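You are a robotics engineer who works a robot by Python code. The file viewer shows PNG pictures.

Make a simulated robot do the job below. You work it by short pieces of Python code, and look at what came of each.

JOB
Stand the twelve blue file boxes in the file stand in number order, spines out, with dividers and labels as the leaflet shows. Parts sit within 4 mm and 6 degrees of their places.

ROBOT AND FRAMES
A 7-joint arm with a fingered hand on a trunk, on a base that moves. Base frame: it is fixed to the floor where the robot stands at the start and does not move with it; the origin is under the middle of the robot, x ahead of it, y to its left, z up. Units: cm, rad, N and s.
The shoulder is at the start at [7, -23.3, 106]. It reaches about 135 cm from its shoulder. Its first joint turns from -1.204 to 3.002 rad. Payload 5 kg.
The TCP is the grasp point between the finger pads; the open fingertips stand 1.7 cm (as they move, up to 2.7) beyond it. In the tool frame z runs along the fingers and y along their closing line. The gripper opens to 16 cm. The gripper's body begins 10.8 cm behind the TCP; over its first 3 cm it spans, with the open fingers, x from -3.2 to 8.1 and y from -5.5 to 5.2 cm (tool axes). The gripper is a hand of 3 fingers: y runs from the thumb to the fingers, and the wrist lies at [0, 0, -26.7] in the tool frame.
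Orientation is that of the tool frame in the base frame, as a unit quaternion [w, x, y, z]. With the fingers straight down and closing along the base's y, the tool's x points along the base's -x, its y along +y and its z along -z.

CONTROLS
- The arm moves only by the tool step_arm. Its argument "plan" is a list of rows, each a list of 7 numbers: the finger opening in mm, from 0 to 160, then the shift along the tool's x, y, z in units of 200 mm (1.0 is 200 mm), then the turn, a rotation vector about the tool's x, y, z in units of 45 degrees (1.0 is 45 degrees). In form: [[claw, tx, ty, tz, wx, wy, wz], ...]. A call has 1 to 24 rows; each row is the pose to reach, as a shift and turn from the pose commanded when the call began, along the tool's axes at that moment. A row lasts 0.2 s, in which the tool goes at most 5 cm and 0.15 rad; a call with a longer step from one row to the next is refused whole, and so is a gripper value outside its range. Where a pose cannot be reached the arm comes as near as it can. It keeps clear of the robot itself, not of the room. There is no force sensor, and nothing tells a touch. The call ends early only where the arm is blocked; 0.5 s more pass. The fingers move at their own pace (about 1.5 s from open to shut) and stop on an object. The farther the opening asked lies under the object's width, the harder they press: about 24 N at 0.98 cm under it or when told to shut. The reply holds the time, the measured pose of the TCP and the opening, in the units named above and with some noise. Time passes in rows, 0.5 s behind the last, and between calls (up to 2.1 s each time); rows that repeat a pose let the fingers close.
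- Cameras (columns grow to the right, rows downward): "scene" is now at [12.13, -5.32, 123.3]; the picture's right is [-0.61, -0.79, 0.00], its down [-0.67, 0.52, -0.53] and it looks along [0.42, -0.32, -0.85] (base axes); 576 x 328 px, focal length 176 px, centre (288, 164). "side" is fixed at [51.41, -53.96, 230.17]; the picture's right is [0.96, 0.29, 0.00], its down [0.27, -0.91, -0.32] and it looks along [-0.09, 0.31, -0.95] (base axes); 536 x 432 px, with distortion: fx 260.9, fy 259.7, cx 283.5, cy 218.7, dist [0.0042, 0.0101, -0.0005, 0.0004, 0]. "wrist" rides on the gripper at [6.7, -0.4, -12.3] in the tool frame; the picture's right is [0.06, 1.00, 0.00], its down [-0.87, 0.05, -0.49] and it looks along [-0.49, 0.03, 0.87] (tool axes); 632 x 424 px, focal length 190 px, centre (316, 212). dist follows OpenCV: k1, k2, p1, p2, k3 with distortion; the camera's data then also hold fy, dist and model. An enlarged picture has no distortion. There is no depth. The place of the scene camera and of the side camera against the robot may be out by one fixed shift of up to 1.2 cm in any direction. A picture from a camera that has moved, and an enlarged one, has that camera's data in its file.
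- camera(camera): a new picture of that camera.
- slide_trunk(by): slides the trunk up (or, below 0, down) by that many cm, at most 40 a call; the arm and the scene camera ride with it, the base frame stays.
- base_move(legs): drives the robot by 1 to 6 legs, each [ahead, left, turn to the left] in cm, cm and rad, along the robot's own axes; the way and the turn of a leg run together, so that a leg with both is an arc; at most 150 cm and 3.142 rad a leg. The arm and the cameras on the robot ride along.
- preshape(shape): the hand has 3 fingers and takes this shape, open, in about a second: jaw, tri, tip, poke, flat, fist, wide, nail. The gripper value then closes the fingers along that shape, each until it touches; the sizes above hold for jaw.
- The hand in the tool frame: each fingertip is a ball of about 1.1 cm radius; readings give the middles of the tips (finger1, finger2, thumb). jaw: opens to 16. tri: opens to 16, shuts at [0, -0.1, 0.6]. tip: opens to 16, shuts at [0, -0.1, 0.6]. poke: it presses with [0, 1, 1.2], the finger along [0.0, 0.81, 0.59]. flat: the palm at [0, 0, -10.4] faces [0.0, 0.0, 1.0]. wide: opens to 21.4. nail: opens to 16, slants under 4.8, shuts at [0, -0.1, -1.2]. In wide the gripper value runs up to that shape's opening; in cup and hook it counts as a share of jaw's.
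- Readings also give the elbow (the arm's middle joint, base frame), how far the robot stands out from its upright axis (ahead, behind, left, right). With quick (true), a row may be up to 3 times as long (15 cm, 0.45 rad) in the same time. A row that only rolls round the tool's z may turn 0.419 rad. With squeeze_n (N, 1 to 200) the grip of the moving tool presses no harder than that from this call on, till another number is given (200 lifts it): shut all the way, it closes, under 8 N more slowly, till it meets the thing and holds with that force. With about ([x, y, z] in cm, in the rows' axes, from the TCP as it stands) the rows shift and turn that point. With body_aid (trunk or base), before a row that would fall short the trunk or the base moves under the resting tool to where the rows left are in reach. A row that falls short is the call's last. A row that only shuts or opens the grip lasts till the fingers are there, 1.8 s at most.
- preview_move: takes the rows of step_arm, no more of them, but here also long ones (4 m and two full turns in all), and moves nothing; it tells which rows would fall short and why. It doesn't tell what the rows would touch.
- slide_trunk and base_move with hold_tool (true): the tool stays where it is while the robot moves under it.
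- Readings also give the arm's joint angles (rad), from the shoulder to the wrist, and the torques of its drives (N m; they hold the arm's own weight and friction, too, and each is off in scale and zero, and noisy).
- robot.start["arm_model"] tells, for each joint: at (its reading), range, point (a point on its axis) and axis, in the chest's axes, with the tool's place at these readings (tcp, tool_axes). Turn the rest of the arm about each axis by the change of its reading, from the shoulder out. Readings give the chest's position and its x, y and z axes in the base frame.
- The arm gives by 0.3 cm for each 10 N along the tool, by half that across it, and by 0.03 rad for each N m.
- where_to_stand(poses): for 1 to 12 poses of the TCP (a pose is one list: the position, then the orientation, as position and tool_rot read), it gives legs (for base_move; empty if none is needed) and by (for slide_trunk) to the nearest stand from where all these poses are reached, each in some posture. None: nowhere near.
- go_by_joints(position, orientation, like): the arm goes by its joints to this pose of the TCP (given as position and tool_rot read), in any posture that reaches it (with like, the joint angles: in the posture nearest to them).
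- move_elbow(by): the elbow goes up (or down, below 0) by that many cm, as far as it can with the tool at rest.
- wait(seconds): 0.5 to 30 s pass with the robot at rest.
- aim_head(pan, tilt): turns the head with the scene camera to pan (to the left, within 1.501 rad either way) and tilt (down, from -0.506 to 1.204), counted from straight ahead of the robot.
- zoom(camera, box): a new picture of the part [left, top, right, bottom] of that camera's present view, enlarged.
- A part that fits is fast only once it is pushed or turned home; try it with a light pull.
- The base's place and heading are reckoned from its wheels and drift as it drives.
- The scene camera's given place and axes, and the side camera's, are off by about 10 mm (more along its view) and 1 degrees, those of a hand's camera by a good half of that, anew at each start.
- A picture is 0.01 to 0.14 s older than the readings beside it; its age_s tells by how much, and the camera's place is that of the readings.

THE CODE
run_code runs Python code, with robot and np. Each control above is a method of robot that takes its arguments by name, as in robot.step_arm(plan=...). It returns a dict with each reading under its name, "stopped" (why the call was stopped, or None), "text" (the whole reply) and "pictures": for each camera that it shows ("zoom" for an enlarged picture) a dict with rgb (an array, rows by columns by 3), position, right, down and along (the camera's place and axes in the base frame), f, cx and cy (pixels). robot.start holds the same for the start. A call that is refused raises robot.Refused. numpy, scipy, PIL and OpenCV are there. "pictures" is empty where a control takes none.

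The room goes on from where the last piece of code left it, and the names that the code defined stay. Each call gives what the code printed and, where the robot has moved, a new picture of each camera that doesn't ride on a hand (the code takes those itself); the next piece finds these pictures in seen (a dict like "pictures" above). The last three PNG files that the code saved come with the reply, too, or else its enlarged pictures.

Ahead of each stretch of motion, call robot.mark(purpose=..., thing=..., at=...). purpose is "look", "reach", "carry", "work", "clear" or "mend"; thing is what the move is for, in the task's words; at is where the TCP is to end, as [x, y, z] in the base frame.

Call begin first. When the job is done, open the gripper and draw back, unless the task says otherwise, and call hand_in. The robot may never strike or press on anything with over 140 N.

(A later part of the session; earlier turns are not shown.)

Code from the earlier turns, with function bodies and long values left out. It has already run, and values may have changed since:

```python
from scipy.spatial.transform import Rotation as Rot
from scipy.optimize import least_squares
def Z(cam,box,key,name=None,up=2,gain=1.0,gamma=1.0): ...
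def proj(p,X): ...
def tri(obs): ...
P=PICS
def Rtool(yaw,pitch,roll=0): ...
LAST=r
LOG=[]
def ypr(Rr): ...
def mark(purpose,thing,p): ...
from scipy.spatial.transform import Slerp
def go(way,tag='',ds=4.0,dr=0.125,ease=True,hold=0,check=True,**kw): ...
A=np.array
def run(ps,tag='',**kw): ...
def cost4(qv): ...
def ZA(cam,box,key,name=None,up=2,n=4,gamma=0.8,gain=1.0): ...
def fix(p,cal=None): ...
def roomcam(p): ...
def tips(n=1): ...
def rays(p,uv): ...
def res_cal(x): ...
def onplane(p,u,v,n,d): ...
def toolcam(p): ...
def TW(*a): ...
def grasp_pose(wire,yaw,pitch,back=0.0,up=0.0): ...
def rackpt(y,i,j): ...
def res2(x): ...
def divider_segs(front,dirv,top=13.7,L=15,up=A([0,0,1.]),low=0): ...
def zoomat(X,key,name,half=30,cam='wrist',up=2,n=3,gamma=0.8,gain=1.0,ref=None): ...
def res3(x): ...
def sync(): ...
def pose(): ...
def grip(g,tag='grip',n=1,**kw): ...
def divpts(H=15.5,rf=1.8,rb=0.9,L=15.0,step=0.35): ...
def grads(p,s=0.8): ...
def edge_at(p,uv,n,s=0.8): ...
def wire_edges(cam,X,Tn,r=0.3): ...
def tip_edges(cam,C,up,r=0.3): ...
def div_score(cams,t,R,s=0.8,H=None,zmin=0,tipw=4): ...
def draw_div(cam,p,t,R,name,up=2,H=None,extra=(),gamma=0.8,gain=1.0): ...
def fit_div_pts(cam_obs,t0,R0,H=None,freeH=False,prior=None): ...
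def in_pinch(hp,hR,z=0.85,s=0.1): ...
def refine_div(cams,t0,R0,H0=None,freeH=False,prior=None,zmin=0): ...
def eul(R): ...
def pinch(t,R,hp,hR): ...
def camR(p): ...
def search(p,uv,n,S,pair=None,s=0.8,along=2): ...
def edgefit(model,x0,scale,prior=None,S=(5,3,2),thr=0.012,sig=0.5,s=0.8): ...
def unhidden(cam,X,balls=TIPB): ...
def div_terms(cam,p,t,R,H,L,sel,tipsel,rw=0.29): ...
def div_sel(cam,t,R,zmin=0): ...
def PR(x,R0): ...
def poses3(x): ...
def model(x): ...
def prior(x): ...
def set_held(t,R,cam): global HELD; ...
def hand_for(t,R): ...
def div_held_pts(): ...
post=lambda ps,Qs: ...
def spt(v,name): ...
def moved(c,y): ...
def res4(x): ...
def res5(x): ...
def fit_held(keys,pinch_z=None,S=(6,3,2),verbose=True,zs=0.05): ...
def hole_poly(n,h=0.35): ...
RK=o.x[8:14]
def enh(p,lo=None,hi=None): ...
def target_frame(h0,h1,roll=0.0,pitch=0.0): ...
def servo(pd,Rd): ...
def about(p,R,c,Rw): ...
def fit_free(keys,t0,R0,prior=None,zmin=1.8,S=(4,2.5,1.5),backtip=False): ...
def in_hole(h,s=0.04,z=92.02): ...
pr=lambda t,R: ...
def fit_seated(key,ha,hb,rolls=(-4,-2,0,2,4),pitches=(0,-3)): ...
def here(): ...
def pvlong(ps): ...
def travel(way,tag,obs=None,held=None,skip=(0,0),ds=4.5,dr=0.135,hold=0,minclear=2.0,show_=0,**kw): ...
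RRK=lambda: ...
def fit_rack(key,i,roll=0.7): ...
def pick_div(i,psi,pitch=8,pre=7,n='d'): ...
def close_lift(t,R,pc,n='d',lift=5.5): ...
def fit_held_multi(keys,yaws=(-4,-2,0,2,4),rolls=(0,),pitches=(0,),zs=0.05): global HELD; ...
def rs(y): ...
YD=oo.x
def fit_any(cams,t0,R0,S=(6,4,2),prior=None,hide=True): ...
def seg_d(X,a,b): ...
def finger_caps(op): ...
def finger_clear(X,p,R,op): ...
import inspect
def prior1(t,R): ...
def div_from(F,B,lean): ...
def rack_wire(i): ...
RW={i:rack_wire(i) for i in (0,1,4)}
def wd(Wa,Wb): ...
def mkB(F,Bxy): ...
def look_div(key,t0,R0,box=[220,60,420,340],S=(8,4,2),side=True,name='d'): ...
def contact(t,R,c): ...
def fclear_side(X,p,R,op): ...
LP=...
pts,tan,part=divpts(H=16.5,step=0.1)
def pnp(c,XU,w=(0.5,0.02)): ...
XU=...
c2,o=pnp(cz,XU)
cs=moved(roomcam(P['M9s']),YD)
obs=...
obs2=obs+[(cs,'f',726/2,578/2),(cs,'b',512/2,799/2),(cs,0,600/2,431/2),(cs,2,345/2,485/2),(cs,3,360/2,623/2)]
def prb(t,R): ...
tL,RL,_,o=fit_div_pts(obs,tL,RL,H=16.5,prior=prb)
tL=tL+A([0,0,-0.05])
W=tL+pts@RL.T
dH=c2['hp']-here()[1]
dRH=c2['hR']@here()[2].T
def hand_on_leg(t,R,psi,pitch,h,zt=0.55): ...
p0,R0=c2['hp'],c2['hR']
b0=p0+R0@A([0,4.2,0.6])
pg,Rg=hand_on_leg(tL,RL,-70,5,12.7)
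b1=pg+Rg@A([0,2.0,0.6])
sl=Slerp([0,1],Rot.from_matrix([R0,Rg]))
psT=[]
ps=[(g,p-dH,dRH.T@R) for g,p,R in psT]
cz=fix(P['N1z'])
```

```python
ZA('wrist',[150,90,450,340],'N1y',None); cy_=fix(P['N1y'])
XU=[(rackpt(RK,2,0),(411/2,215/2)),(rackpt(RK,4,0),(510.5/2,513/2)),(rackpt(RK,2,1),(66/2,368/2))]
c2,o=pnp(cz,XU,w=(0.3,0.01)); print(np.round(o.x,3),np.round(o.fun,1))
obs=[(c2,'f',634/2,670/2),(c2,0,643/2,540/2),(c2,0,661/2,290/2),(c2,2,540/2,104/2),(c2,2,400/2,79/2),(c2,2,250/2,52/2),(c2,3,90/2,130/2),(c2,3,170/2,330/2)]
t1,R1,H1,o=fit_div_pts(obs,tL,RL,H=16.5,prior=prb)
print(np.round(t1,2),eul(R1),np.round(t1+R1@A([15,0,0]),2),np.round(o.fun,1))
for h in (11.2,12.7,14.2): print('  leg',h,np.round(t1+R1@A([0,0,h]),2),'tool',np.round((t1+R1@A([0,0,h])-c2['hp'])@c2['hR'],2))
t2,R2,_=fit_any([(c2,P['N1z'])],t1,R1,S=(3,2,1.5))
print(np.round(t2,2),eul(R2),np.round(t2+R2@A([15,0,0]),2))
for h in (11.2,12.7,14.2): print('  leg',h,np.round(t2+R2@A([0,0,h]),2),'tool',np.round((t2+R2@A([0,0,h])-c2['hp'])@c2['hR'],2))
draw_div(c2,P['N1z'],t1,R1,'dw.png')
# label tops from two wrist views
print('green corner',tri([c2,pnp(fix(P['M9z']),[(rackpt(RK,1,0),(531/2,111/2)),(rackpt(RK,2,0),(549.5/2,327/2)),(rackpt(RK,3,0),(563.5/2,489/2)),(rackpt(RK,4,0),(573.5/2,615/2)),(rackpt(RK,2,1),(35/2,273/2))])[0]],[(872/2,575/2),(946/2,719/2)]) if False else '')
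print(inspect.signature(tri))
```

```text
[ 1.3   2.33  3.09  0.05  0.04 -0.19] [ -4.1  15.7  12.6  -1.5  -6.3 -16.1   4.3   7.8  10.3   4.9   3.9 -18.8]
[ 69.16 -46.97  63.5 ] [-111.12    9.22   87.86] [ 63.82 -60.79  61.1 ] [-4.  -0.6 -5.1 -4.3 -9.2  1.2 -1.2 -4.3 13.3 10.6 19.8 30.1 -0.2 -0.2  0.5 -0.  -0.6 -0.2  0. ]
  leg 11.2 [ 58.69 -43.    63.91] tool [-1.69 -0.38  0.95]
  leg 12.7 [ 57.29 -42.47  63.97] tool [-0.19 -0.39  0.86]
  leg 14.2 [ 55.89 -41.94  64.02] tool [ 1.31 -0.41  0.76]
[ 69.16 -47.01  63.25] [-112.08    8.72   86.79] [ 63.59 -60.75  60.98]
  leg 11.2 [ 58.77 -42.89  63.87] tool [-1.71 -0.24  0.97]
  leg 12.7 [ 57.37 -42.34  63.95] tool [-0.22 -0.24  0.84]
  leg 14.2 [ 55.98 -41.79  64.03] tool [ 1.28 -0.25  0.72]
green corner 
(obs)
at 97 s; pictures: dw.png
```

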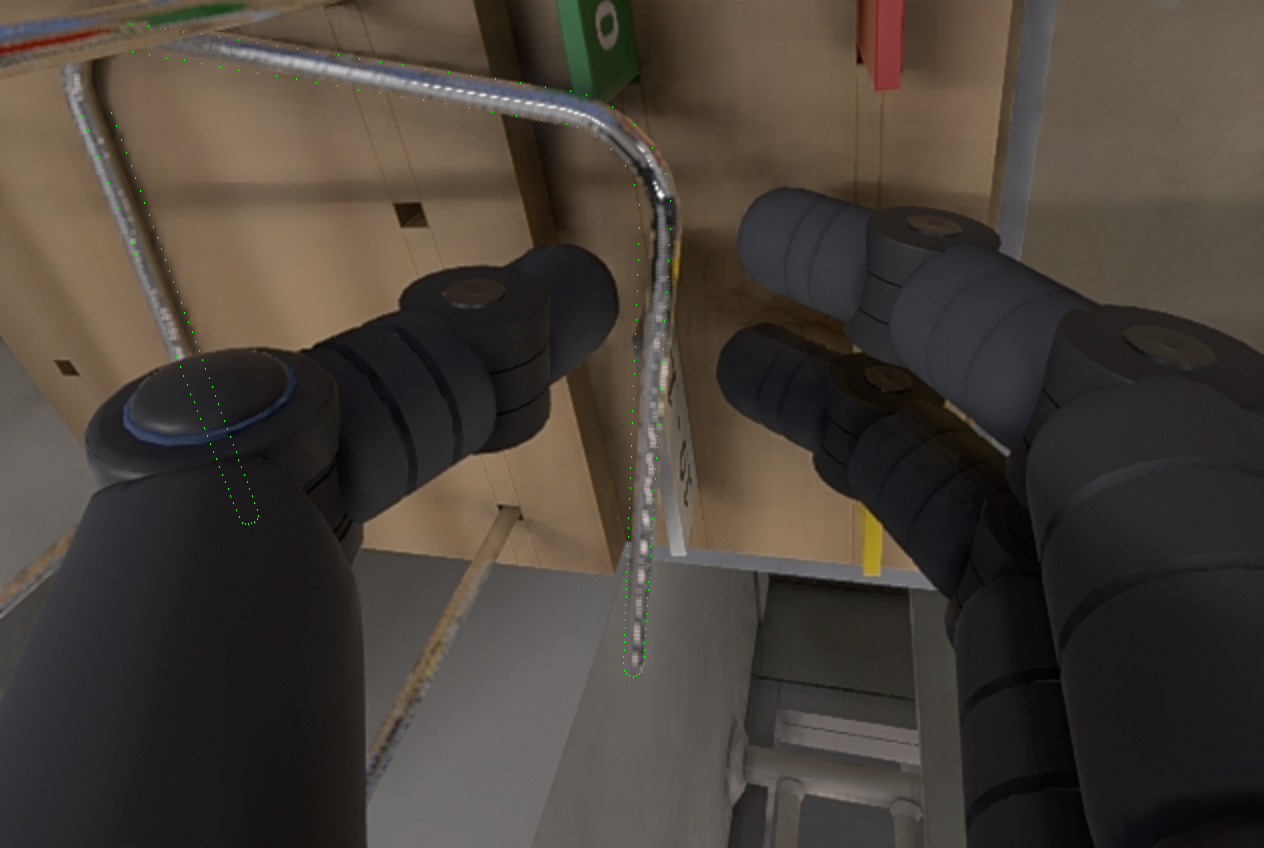

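```python
for i in range(5):
    for row in (0,1): print(i,row,np.round(A(proj(cz,rackpt(RK,i,row))).ravel()[:2]*2,1))
XU=[(rackpt(RK,2,0),(411/2,215/2)),(rackpt(RK,4,0),(510.5/2,513/2)),(rackpt(RK,3,1),(66/2,368/2))]
c2,o=pnp(cz,XU,w=(0.3,0.01)); print(np.round(o.x,3),np.round(o.fun,1))
obs=[(c2,)+o_[1:] for o_ in obs]
t1,R1,H1,o=fit_div_pts(obs,tL,RL,H=16.5,prior=prb)
print(np.round(t1,2),eul(R1),np.round(t1+R1@A([15,0,0]),2),np.round(o.fun,1))
for h in (11.2,12.7,14.2): print('  leg',h,np.round(t1+R1@A([0,0,h]),2),'tool',np.round((t1+R1@A([0,0,h])-c2['hp'])@c2['hR'],2))
t2,R2,_=fit_any([(c2,P['N1z'])],t1,R1,S=(3,2,1.5))
print(np.round(t2,2),eul(R2),np.round(t2+R2@A([15,0,0]),2))
for h in (11.2,12.7,14.2): print('  leg',h,np.round(t2+R2@A([0,0,h]),2),'tool',np.round((t2+R2@A([0,0,h])-c2['hp'])@c2['hR'],2))
draw_div(c2,P['N1z'],t1,R1,'dw.png')
```

```text
0 0 [ 213.3 -337.3]
0 1 [-317.8 -174.5]
1 0 [325.4  -8.4]
1 1 [-157.1   58.6]
2 0 [403.5 221. ]
2 1 [-35.6 235.1]
3 0 [461.2 390.3]
3 1 [ 59.6 373.4]
4 0 [505.5 520.3]
4 1 [136.2 484.6]
[ 0.02 -0.1   0.18 -0.   -0.    0.  ] [-0.2 -0.1  0.1  0.3  0.1 -0.1  0.1 -0.3  0.6 -0.  -0.3  0.1]
[ 69.79 -46.4   61.95] [-100.9     6.94   89.81] [ 66.98 -61.02  60.14] [-0.1 -0.  -0.2  0.  -0.6 -0.1  0.  -0.1  1.   0.1  0.6  1.6  0.  -0.   0.  -0.   0.  -0.   0. ]
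  leg 11.2 [ 58.8  -44.29  61.99] tool [-1.63 -0.24  0.49]
  leg 12.7 [ 57.32 -44.    62.  ] tool [-0.13 -0.24  0.36]
  leg 14.2 [ 55.85 -43.72  62.  ] tool [ 1.36 -0.24  0.23]
[ 69.89 -46.53  61.61] [-101.12    5.78   90.16] [ 67.02 -61.17  60.1 ]
  leg 11.2 [ 58.9  -44.37  61.58] tool [-1.71 -0.2   0.91]
  leg 12.7 [ 57.43 -44.08  61.58] tool [-0.22 -0.2   0.79]
  leg 14.2 [ 55.96 -43.79  61.57] tool [ 1.28 -0.19  0.66]
at 97 s; pictures: dw.png
```

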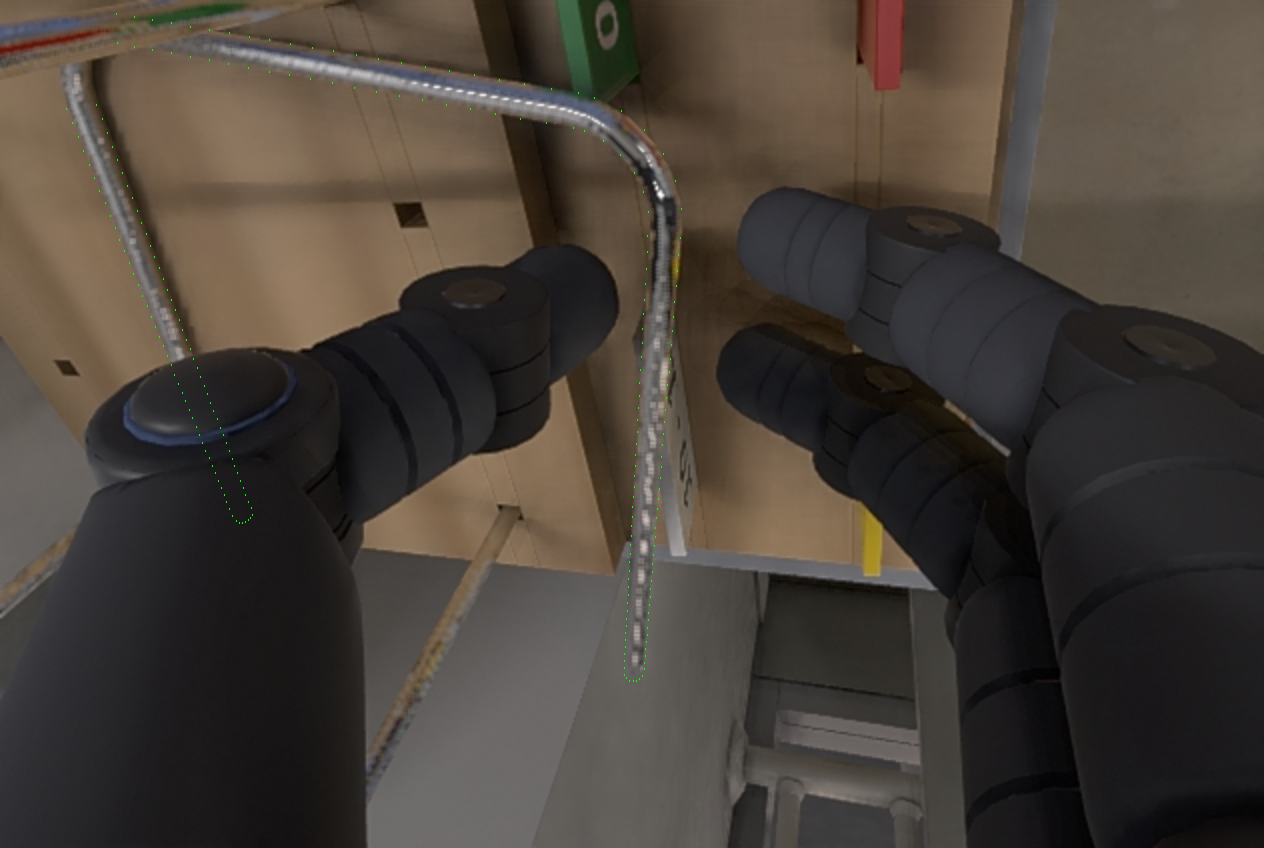

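```python
c9,_=pnp(fix(P['M9z']),[(rackpt(RK,1,0),(531/2,111/2)),(rackpt(RK,2,0),(549.5/2,327/2)),(rackpt(RK,3,0),(563.5/2,489/2)),(rackpt(RK,4,0),(573.5/2,615/2)),(rackpt(RK,2,1),(35/2,273/2))])
c6z,o=pnp(fix(P['M6z']),[(rackpt(RK,1,0),(716/2,146/2)),(rackpt(RK,4,0),(706/2,570/2)),(rackpt(RK,2,1),(455.5/2,268.5/2)),(rackpt(RK,0,1),(423/2,23/2))],w=(0.3,0.01)); print(np.round(o.x,2),np.round(o.fun,1))
print('red near end', tri([(c2,888.5/2,88.5/2),(c6z,1113/2,274/2)]))
print('yellow far end', tri([(c2,872/2,575.5/2),(c9,946.5/2,719/2)]))
print('green near end', tri([(c2,580/2,96/2),(c6z,866/2,253/2)]))
print(c2['hp'],c2['hR'])
```

```text
[-0.04 -0.07  0.13 -0.   -0.    0.01] [-0.1 -0.4 -0.   0.2 -0.2  0.1  0.3  0.3 -0.1 -0.2  0.4 -0.2 -0.4  0.6]
red near end (array([ 53.1 , -39.84,  62.49]), [0.04, 0.04])
yellow far end (array([ 66.15, -39.7 ,  60.62]), [0.07, 0.07])
green near end (array([ 53.95, -46.45,  57.95]), [0.03, 0.03])
[ 57.22 -43.66  62.28] [[-0.98  0.18  0.04]
 [ 0.17  0.96 -0.24]
 [-0.08 -0.23 -0.97]]
at 97 s; pictures: none, as the robot has not moved
```

```python
tL=(t1+t2)/2; RL=Rot.from_matrix([R1,R2]).mean().as_matrix()
dH=c2['hp']-cz['hp']
g0,p0,R0=here()
mark('mend','divider',p0)
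r=grip(0,'close',squeeze_n=6)
print(LAST['fingertips'],LAST['opening'])
ZA('wrist',[150,90,450,340],'N2z','n2.png')
mark('mend','divider',p0+A([0.3,0,2.5]))
r=go([(0,p0+A([0.3,0,2.5]),R0)],'lift',ds=0.7,squeeze_n=6)
print(LAST['fingertips'],LAST['opening'])
ZA('wrist',[150,90,450,340],'N3z','n3.png'); ZA('side',[215,275,305,348],'N3s','n3s.png')
```

```text
close t 98.4 stop None room [ 57.4  -43.6   62.16] ypr [-81.38  76.06 108.83] open 0.1 q [1.56 0.69 1.79 0.94 1.15 0.17 2.11] el [ 34.   2. 105.] zc 105.92
   model [1.56 0.69 1.79 0.92 1.14 0.18 2.12]
[[1.46, 1.13, 0.56], [-1.52, 1.11, 0.67], [0.0, -1.22, 0.44]] 0.1
lift t 99.8 stop None room [ 57.64 -43.73  64.72] ypr [-81.38  76.06 108.83] open 0.12 q [1.6  0.69 1.76 0.94 1.17 0.19 2.1 ] el [ 34.   2. 106.] zc 105.92
   model [1.59 0.69 1.77 0.92 1.17 0.2  2.12]
[[1.48, 1.41, 0.62], [-1.52, 1.11, 0.67], [-0.04, -1.33, 0.53]] 0.12
at 100 s; pictures: scene, side, n2.png, n3.png, n3s.png
```

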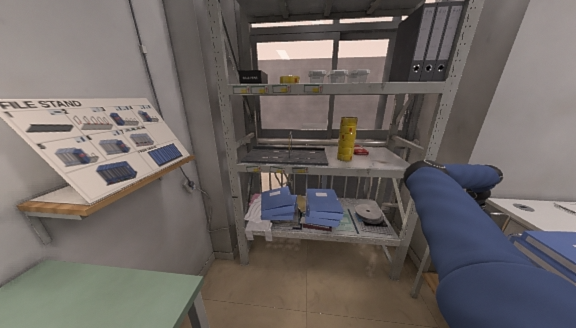

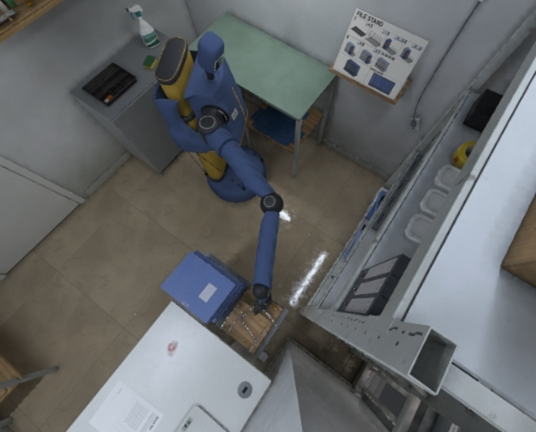

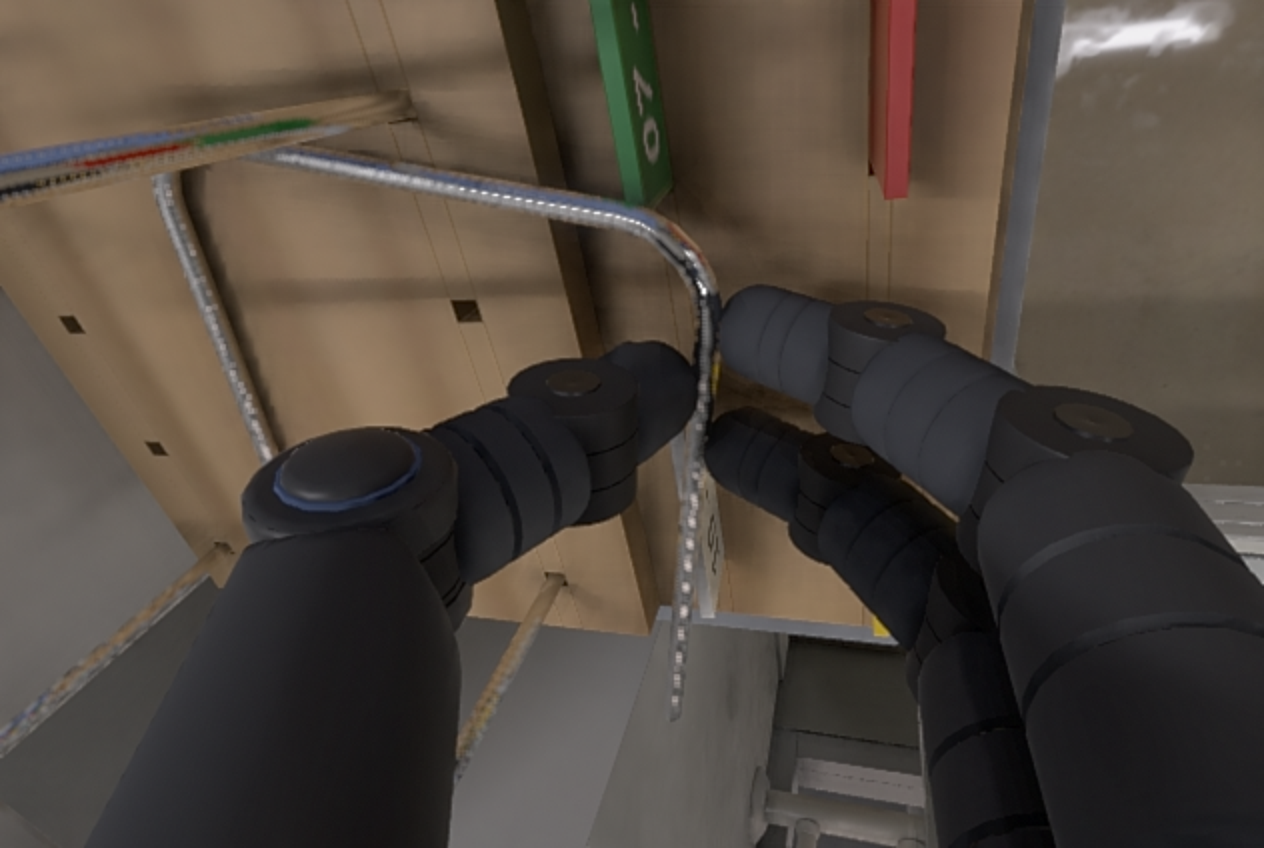

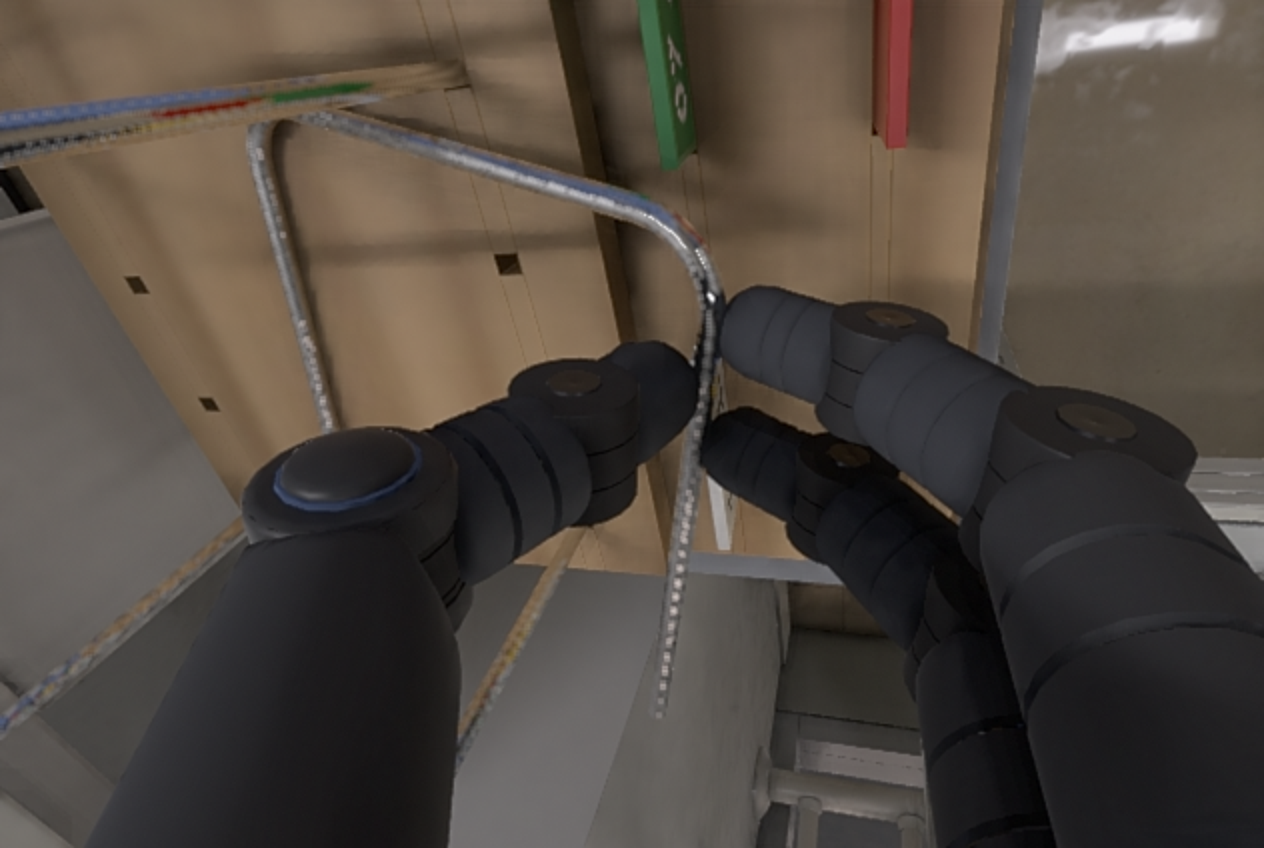

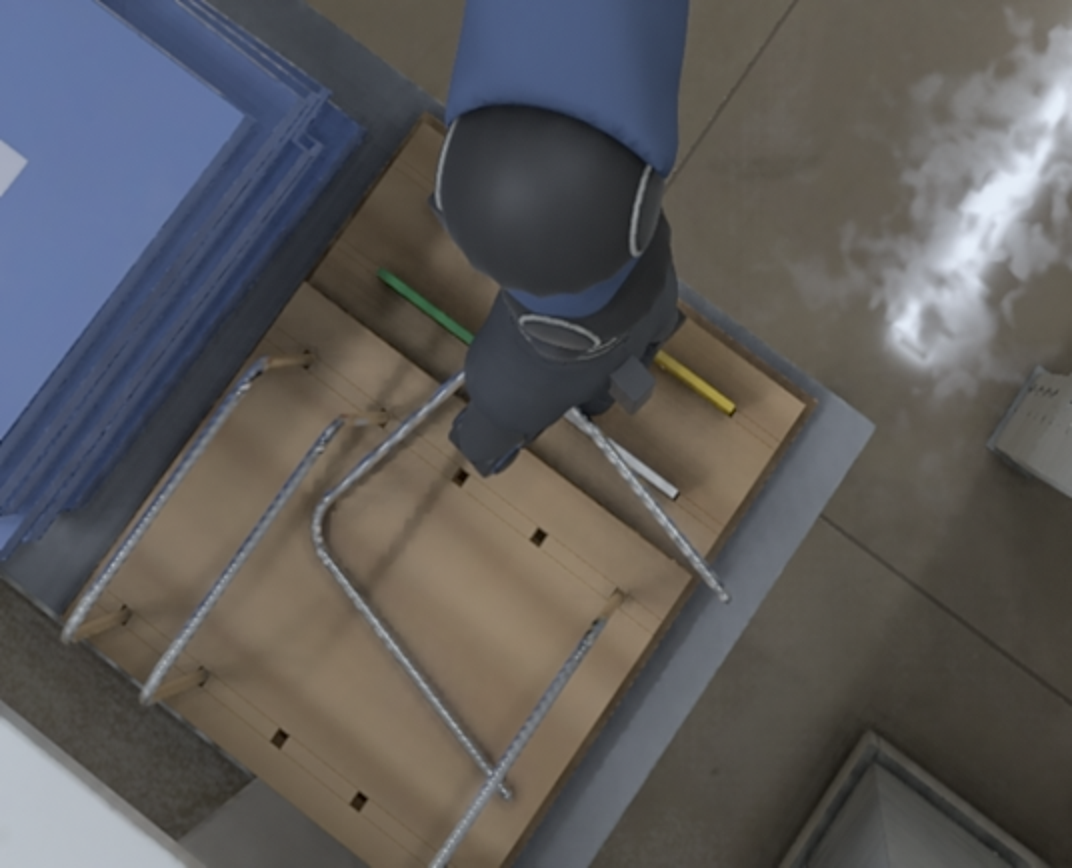

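```python
for L_ in LOG:
    try:
        print(L_[0] if not isinstance(L_,dict) else L_.get('tag'), (L_[1]['opening'],L_[1]['fingertips']) if not isinstance(L_,dict) else (L_['opening'],L_['fingertips']))
    except Exception as e: print('x',type(L_),e); break
cz=fix(P['N3z'])
XU=[(rackpt(RK,2,0),(508.5/2,264.5/2)),(rackpt(RK,2,1),(136/2,285/2)),(rackpt(RK,3,1),(209/2,404.5/2)),(rackpt(RK,1,0),(452/2,75/2))]
c2,o=pnp(cz,XU,w=(0.3,0.01)); print(np.round(o.x,3),np.round(o.fun,1))
obs=[(c2,'f',660/2,712/2),(c2,0,677/2,590/2),(c2,0,705/2,370/2),(c2,2,600/2,198/2),(c2,2,480/2,164/2),(c2,2,360/2,129/2),(c2,3,268/2,200/2),(c2,3,325/2,415/2)]
for pr_ in (prb,None):
    t1,R1,H1,o=fit_div_pts(obs,tL+A([0,0,2.5]),RL,H=16.5,prior=pr_)
    print(np.round(t1,2),eul(R1),np.round(t1+R1@A([15,0,0]),2),np.round(o.fun,1))
    for h in (11.2,12.7,14.2): print('  leg',h,np.round(t1+R1@A([0,0,h]),2),'tool',np.round((t1+R1@A([0,0,h])-c2['hp'])@c2['hR'],2))
Z('wrist',[295,170,345,240],'N3t','n3t.png')
```

```text
tilt (4.0, [[1.53, 2.95, 0.61], [-1.55, 2.94, 0.58], [-0.01, -3.09, 0.36]])
way (4.0, [[1.47, 3.03, 0.61], [-1.49, 2.98, 0.59], [0.02, -3.2, 0.56]])
elbow (4.0, [[1.47, 3.03, 0.61], [-1.49, 2.98, 0.59], [0.02, -3.2, 0.56]])
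elbow down (4.0, [[1.47, 3.03, 0.61], [-1.49, 2.98, 0.59], [0.02, -3.2, 0.56]])
reach1 (3.63, [[1.48, 2.84, 0.58], [-1.53, 2.88, 0.66], [0.06, -3.04, 0.52]])
reach2 (3.03, [[1.56, 2.58, 0.66], [-1.54, 2.54, 0.72], [-0.01, -2.73, 0.53]])
pre1 (2.16, [[1.46, 2.02, 0.58], [-1.5, 2.05, 0.62], [-0.02, -2.23, 0.57]])
at1 (2.07, [[1.48, 2.0, 0.62], [-1.48, 1.97, 0.66], [-0.01, -2.22, 0.42]])
close1 (0.36, [[1.52, 1.01, 0.47], [-1.47, 1.06, 0.51], [0.05, -1.06, 0.42]])
lift1 (0.32, [[1.52, 1.01, 0.47], [-1.54, 1.06, 0.64], [0.05, -1.06, 0.42]])
carry1 (0.26, [[1.49, 1.04, 0.58], [-1.54, 1.06, 0.64], [0.05, -1.06, 0.42]])
carry1 (0.26, [[1.51, 0.87, 0.51], [-1.54, 1.06, 0.64], [0.05, -1.06, 0.42]])
head (0.26, [[1.51, 0.87, 0.51], [-1.54, 1.06, 0.64], [0.05, -1.06, 0.42]])
hover1 (0.26, [[1.51, 0.87, 0.51], [-1.54, 1.06, 0.64], [0.05, -1.06, 0.42]])
align1 (0.26, [[1.51, 0.87, 0.51], [-1.54, 1.06, 0.64], [0.05, -1.06, 0.42]])
insert1 (0.26, [[1.51, 0.87, 0.51], [-1.54, 1.06, 0.64], [0.05, -1.06, 0.42]])
pull1 (0.28, [[1.51, 0.87, 0.51], [-1.53, 1.08, 0.52], [0.05, -1.06, 0.42]])
press1 (0.01, [[1.52, 0.29, 0.31], [-1.49, 0.6, 0.41], [0.01, -0.59, 0.23]])
mend1 (0.01, [[1.52, 0.29, 0.31], [-1.56, 0.58, 0.51], [0.01, -0.59, 0.23]])
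mend2 (0.01, [[1.52, 0.29, 0.31], [-1.56, 0.52, 0.43], [-0.03, -0.54, 0.24]])
open (1.99, [[1.57, 1.98, 0.55], [-1.56, 2.13, 0.52], [-0.01, -2.22, 0.49]])
regrip (2.0, [[1.57, 1.98, 0.55], [-1.56, 2.13, 0.52], [-0.01, -2.22, 0.49]])
close1b (0.14, [[1.48, 1.1, 0.47], [-1.49, 1.19, 0.54], [0.0, -1.04, 0.45]])
swing1 (0.14, [[1.53, 0.99, 0.49], [-1.51, 1.17, 0.67], [0.0, -1.04, 0.45]])
swing2 (0.14, [[1.53, 0.99, 0.49], [-1.51, 1.17, 0.67], [-0.02, -1.02, 0.37]])
swing3 (0.14, [[1.53, 0.99, 0.49], [-1.51, 1.17, 0.67], [-0.02, -1.02, 0.37]])
seat1 (0.14, [[1.53, 0.99, 0.49], [-1.51, 1.17, 0.67], [-0.02, -1.02, 0.37]])
open1 (2.13, [[1.49, 1.95, 0.67], [-1.51, 2.13, 0.58], [0.02, -2.25, 0.52]])
back1 (2.26, [[1.56, 2.1, 0.6], [-1.51, 2.13, 0.58], [0.02, -2.29, 0.52]])
toRack2 (2.28, [[1.56, 2.1, 0.6], [-1.51, 2.13, 0.58], [0.02, -2.29, 0.52]])
at (1.85, [[1.55, 2.19, 0.66], [-1.56, 2.0, 0.72], [-0.07, -2.29, 0.5]])
close (0.11, [[1.5, 0.91, 0.63], [-1.48, 1.18, 0.76], [0.03, -1.18, 0.45]])
lift (0.0, [[1.5, 0.39, 0.47], [-1.56, 0.39, 0.35], [-0.05, -0.43, 0.08]])
regrip (2.22, [[1.49, 2.13, 0.7], [-1.53, 2.05, 0.57], [-0.02, -2.3, 0.44]])
raise (2.26, [[1.48, 2.04, 0.64], [-1.53, 2.05, 0.57], [-0.02, -2.3, 0.44]])
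raise2 (2.26, [[1.48, 2.04, 0.64], [-1.53, 2.05, 0.57], [-0.02, -2.3, 0.44]])
slide (2.28, [[1.5, 2.26, 0.66], [-1.53, 2.05, 0.57], [-0.02, -2.3, 0.44]])
laydown (2.25, [[1.49, 2.25, 0.73], [-1.46, 2.19, 0.62], [-0.02, -2.3, 0.44]])
laydown2 (2.3, [[1.47, 2.19, 0.6], [-1.46, 2.19, 0.62], [-0.02, -2.3, 0.44]])
release (6.28, [[1.47, 4.11, 0.61], [-1.49, 4.21, 0.6], [0.04, -4.29, 0.55]])
setdown (6.2, [[1.47, 4.11, 0.61], [-1.51, 4.05, 0.68], [0.04, -4.29, 0.55]])
topinch (2.17, [[1.48, 2.16, 0.58], [-1.49, 1.93, 0.59], [-0.05, -2.09, 0.35]])
close (0.1, [[1.46, 1.13, 0.56], [-1.52, 1.11, 0.67], [0.0, -1.22, 0.44]])
lift (0.12, [[1.48, 1.41, 0.62], [-1.52, 1.11, 0.67], [-0.04, -1.33, 0.53]])
[-0.05 -0.08  0.05 -0.   -0.   -0.  ] [-0.6  0.2  0.3  0.1 -0.2  0.1  0.4 -0.3 -0.2 -0.3  0.2 -0.1 -0.3 -0. ]
[ 70.14 -46.74  64.19] [-103.31   15.57   89.97] [ 66.81 -60.8   60.17] [-0.2 -0.2 -0.2 -1.2  0.6  0.6  0.3 -1.1  0.1  1.1  1.1  1.3  0.1 -0.1 -0.   0.  -0.1 -0.5  0. ]
  leg 11.2 [ 59.24 -44.17  64.2 ] tool [-1.62 -0.03  0.76]
  leg 12.7 [ 57.78 -43.82  64.2 ] tool [-0.13  0.03  0.62]
  leg 14.2 [ 56.32 -43.48  64.2 ] tool [1.36 0.09 0.48]
[ 70.13 -46.74  64.21] [-103.36   15.57   89.89] [ 66.79 -60.79  60.18] [ 0.  -0.1  0.1 -0.9  0.9  0.5  0.4 -0.8 -0.5  0.7  0.1 -0.1 -0.   0.  -0.1 -0.5  0. ]
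  leg 11.2 [ 59.23 -44.15  64.23] tool [-1.62 -0.03  0.73]
  leg 12.7 [ 57.77 -43.81  64.23] tool [-0.13  0.03  0.59]
  leg 14.2 [ 56.32 -43.46  64.23] tool [1.36 0.1  0.45]
at 100 s; pictures: n3t.png
```

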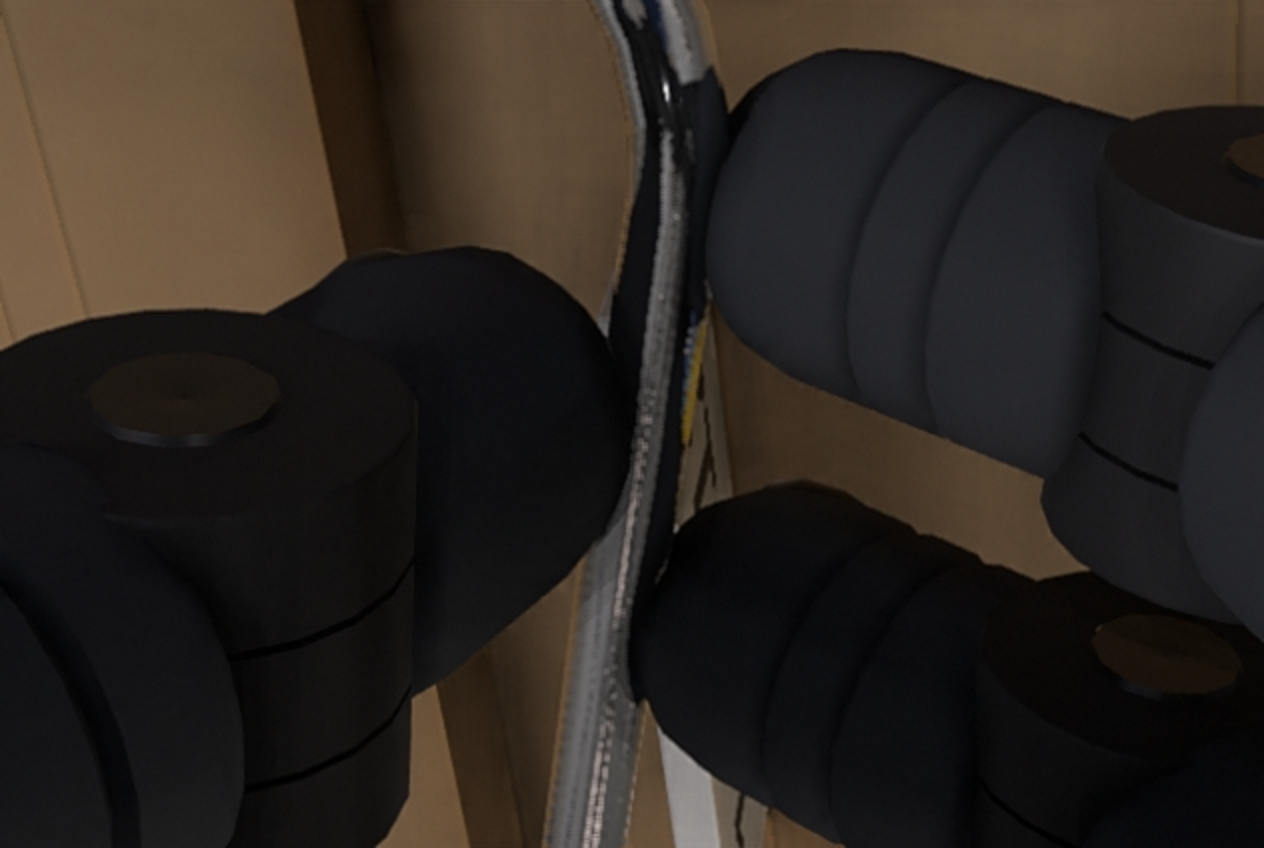

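```python
tL,RL=t1,R1
def inhand(t,R,c):
    tt=(t-c['hp'])@c['hR']; RR=c['hR'].T@R
    s=-tt[0]/RR[0,2]; X=tt+RR[:,2]*s
    Rrel=RR.T  # hand in divider frame
    return dict(h=round(s,2),y=round(X[1],2),z=round(X[2],2),ypr=ypr(Rrel))
print(inhand(tL,RL,c2))
g0,p0,R0=here()
mark('mend','divider',p0+A([0.5,0,3.8]))
r=go([(0,p0+A([0.5,0,3.8]),R0)],'lift',ds=0.8,squeeze_n=6)
print(LAST['fingertips'],LAST['opening'])
ZA('wrist',[150,90,450,340],'N4z','n4.png'); ZA('side',[215,275,305,348],'N4s','n4s.png')
```

```text
{'h': np.float64(12.83), 'y': np.float64(0.04), 'z': np.float64(0.58), 'ypr': array([-61.4 ,   5.42,  -2.39])}
lift t 101.5 stop None room [ 58.11 -43.66  68.5 ] ypr [-80.98  76.04 109.37] open 0.13 q [1.66 0.69 1.72 0.94 1.2  0.22 2.1 ] el [ 34.   2. 109.] zc 105.92
   model [1.65 0.69 1.73 0.92 1.19 0.23 2.12]
[[1.48, 1.41, 0.62], [-1.52, 1.02, 0.68], [-0.04, -1.33, 0.53]] 0.13
at 102 s; pictures: scene, side, n4.png, n4s.png
```

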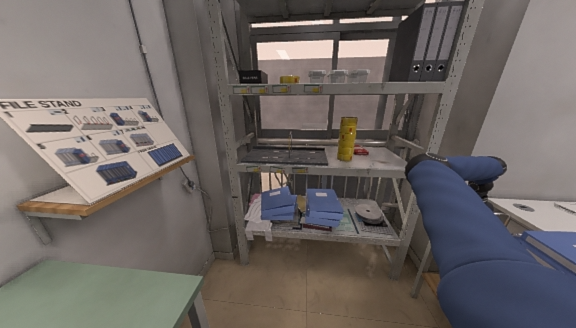

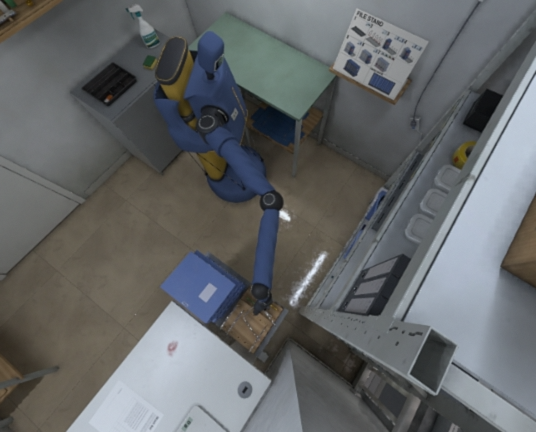

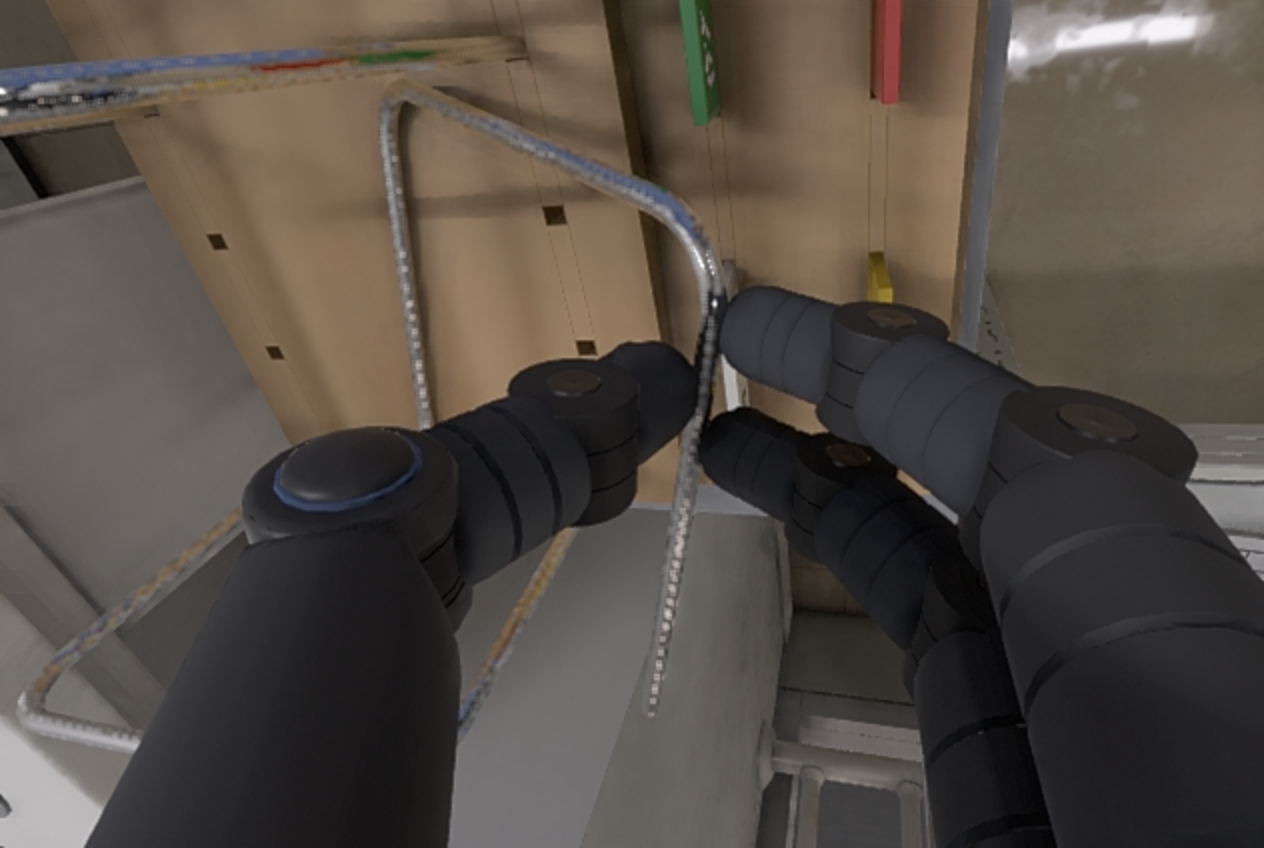

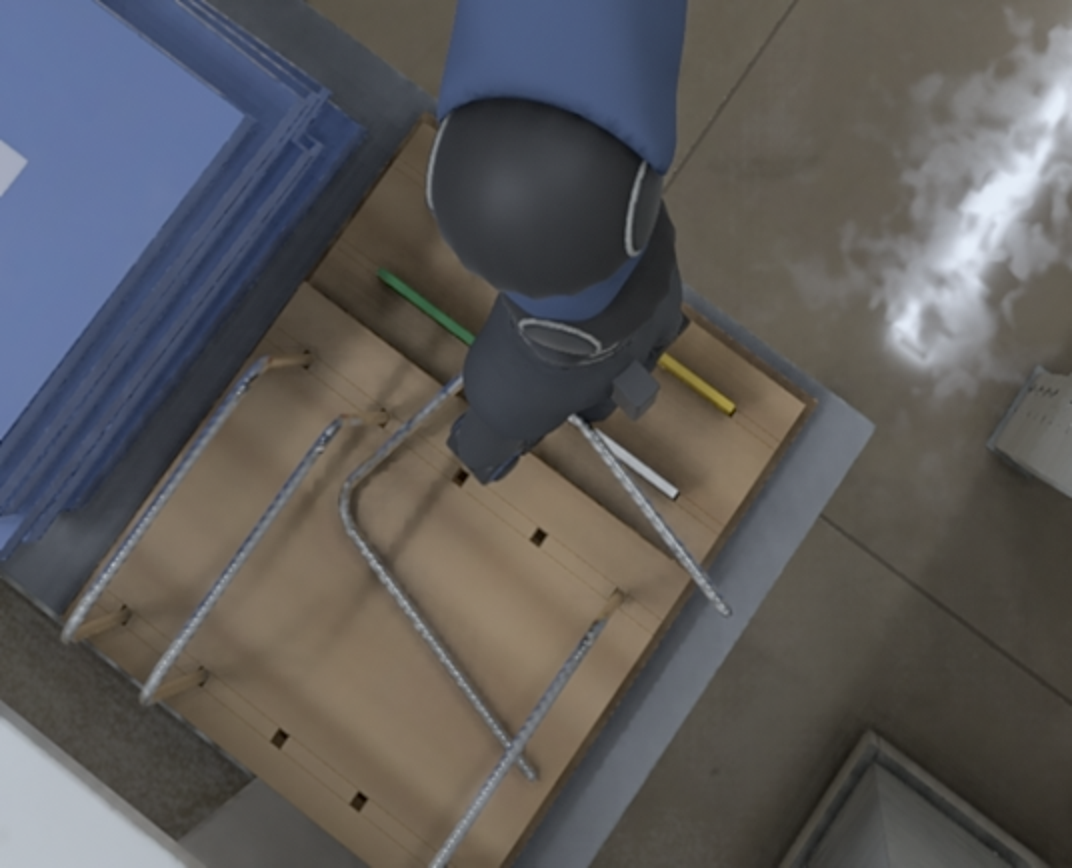

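```python
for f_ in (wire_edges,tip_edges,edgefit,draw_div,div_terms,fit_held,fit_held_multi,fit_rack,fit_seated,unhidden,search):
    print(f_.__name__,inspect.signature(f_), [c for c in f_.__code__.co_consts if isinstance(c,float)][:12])
cz=fix(P['N4z'])
XU=[(rackpt(RK,2,0),(554.5/2,215.5/2)),(rackpt(RK,3,0),(586/2,347.5/2)),(rackpt(RK,2,1),(217/2,242/2)),(rackpt(RK,3,1),(275/2,353/2))]
c2,o=pnp(cz,XU,w=(0.3,0.01)); print(np.round(o.x,3),np.round(o.fun,1))
obs=[(c2,'f',652/2,711/2),(c2,0,673/2,580/2),(c2,0,707/2,365/2),(c2,2,620/2,185/2),(c2,2,520/2,140/2),(c2,2,440/2,103/2),(c2,3,392/2,160/2),(c2,3,426/2,415/2)]
for pr_ in (prb,None):
    t1,R1,H1,o=fit_div_pts(obs,tL+A([0,0,3.8]),RL,H=16.5,prior=pr_)
    print(np.round(t1,2),eul(R1),np.round(t1+R1@A([15,0,0]),2),np.round(o.fun,1)); print(inhand(t1,R1,c2))
```

```text
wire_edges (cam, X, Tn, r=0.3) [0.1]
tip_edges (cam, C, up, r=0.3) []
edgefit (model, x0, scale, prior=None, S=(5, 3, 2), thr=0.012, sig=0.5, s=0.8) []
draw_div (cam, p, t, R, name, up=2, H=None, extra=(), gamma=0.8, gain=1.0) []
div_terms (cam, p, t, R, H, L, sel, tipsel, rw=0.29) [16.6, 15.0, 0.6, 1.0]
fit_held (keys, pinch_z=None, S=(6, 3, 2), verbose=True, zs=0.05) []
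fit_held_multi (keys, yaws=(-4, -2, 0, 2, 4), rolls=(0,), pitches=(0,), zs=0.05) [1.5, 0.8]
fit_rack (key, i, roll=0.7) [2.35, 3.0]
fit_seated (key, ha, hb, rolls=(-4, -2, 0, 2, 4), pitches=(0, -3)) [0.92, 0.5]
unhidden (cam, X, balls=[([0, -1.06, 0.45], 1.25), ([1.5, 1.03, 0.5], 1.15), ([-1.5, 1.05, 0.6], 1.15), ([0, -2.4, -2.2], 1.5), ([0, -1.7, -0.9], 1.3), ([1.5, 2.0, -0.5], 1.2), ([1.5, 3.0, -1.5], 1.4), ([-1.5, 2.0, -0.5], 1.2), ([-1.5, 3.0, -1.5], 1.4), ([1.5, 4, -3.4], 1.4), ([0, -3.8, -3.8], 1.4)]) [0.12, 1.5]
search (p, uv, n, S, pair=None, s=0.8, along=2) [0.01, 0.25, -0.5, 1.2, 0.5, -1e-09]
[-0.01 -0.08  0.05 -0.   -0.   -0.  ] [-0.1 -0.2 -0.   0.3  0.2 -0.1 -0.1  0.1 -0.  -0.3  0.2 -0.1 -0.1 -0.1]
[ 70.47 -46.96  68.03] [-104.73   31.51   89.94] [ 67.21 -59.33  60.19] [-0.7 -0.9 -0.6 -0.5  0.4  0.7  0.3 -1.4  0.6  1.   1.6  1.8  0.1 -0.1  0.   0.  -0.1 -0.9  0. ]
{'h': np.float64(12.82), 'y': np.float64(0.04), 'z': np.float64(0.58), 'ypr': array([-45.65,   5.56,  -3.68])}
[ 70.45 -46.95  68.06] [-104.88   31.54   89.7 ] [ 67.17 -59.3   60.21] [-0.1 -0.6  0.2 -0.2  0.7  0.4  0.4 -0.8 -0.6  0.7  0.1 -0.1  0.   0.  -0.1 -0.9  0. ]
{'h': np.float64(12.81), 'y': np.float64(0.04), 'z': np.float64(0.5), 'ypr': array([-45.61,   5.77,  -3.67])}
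at 102 s; pictures: none, as the robot has not moved
```

```python
tL,RL=t1,R1
for rw in (0.3,0.27,0.25,0.22):
    wire_edges.__defaults__=(rw,); tip_edges.__defaults__=(rw,); div_terms.__defaults__=(rw,)
    t2,R2,oo=fit_any([(c2,P['N4z'])],t1,R1,S=(3,2,1.5))
    print(rw,np.round(t2,2),eul(R2),np.round(t2+R2@A([15,0,0]),2),inhand(t2,R2,c2),oo if not hasattr(oo,'cost') else oo.cost)
wire_edges.__defaults__=(0.25,); tip_edges.__defaults__=(0.25,); div_terms.__defaults__=(0.25,)
ZA('wrist',[280,110,350,200],'N4t',None); ct=pnp(fix(P['N4t']),[],w=(1,1))[0] if False else fix(P['N4t'])
for k in('position',): ct[k]=c2[k]
draw_div(ct,P['N4t'],t1,R1,'dw.png')
```

```text
0.3 [ 70.51 -47.06  67.88] [-105.15   31.04   89.82] [ 67.15 -59.47  60.15] {'h': np.float64(12.87), 'y': np.float64(0.06), 'z': np.float64(0.7), 'ypr': array([-46.15,   5.74,  -4.02])} 13.823088946327097
0.27 [ 70.55 -47.13  67.88] [-105.93   31.08   89.34] [ 67.03 -59.48  60.14] {'h': np.float64(12.95), 'y': np.float64(0.11), 'z': np.float64(0.59), 'ypr': array([-46.15,   6.26,  -4.45])} 18.025654437486324
0.25 [ 70.51 -47.11  67.94] [-105.98   31.41   89.06] [ 66.99 -59.42  60.12] {'h': np.float64(12.92), 'y': np.float64(0.07), 'z': np.float64(0.48), 'ypr': array([-45.8 ,   6.47,  -4.29])} 19.481954659410697
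0.22 [ 70.39 -47.04  68.05] [-105.08   31.57   89.84] [ 67.07 -59.38  60.2 ] {'h': np.float64(12.77), 'y': np.float64(0.0), 'z': np.float64(0.54), 'ypr': array([-45.61,   5.71,  -3.96])} 14.127534893524672
at 102 s; pictures: dw.png
```

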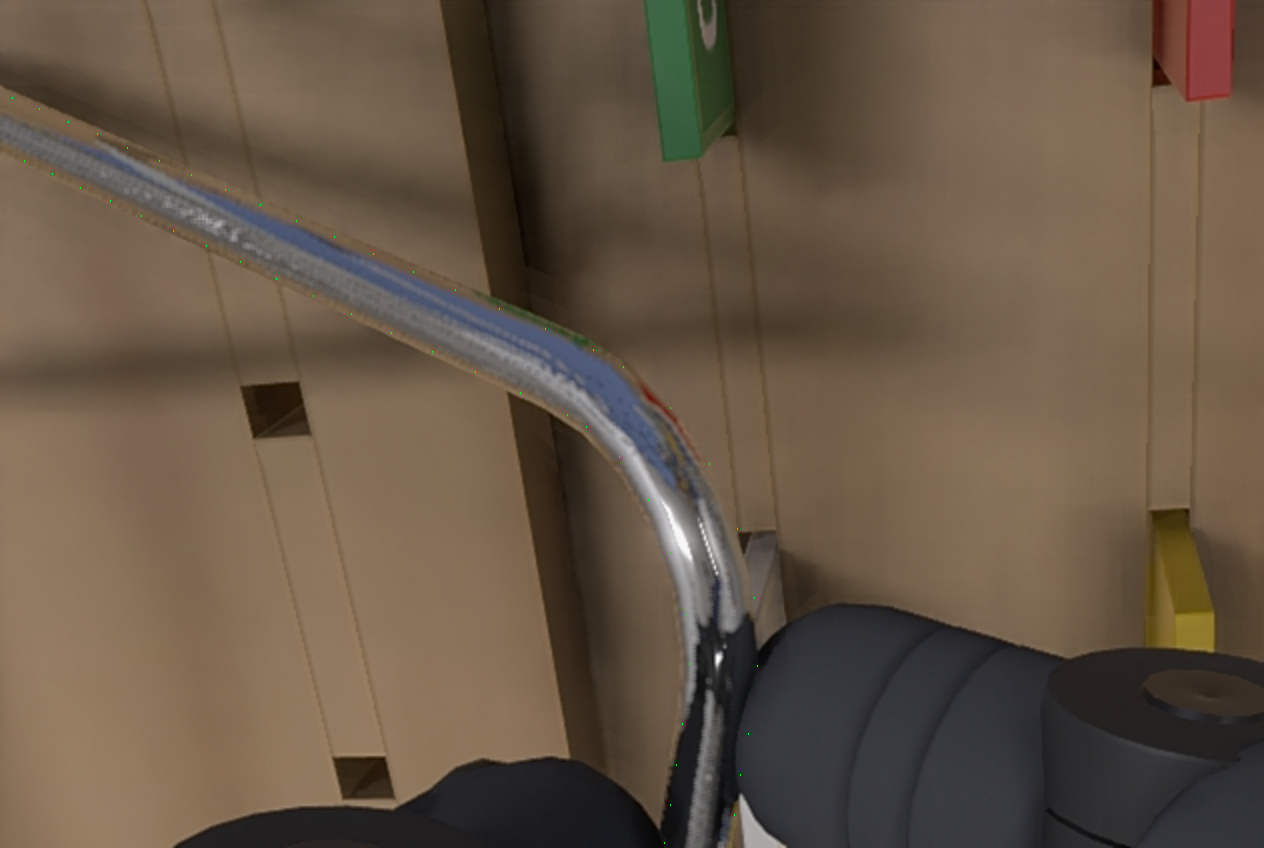

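```python
wire_edges.__defaults__=(0.28,); tip_edges.__defaults__=(0.28,); div_terms.__defaults__=(0.28,)
g0,p0,R0=here()
mark('mend','divider',p0+A([-0.3,0,3.0]))
r=go([(0,p0+A([-0.3,0,3.0]),R0)],'lift',ds=1.0,squeeze_n=6)
r=grip(0,'tighten',squeeze_n=12)
print(LAST['fingertips'],LAST['opening'])
ZA('wrist',[150,90,450,340],'N5z',None); cz=fix(P['N5z'])
# predicted pose
X=tL+RL@A([0,0,12.8])+A([-0.3,0,3.0]); Rp=Rot.from_rotvec(RL[:,2]*np.radians(-15)).as_matrix()@RL
if (X+Rp@A([15,0,0]))[2]>62: Rp=Rot.from_rotvec(RL[:,2]*np.radians(15)).as_matrix()@RL
tp=X-Rp@A([0,0,12.8])
t2,R2,oo=fit_any([(cz,P['N5z'])],tp,Rp,S=(8,4,2))
print(np.round(t2,2),eul(R2),np.round(t2+R2@A([15,0,0]),2),inhand(t2,R2,cz))
draw_div(cz,P['N5z'],t2,R2,'dw.png')
```

```text
lift t 103.0 stop None room [ 57.87 -43.63  71.42] ypr [-81.38  76.06 108.83] open 0.13 q [1.7  0.68 1.68 0.96 1.22 0.24 2.09] el [ 34.   2. 111.] zc 105.92
   model [1.69 0.68 1.7  0.94 1.21 0.25 2.1 ]
tighten t 103.6 stop None room [ 57.87 -43.63  71.39] ypr [-80.92  76.16 109.4 ] open 0.03 q [1.7  0.68 1.68 0.96 1.22 0.24 2.09] el [ 34.   2. 111.] zc 105.92
   model [1.69 0.68 1.69 0.94 1.21 0.25 2.1 ]
[[1.43, 1.14, 0.56], [-1.52, 1.02, 0.68], [-0.02, -1.21, 0.48]] 0.03
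[ 70.53 -46.96  70.4 ] [-103.91   46.58   90.48] [ 68.05 -56.97  59.5 ] {'h': np.float64(13.01), 'y': np.float64(0.06), 'z': np.float64(1.22), 'ypr': array([-30.57,   5.15,  -3.49])}
at 104 s; pictures: scene, side, dw.png
```

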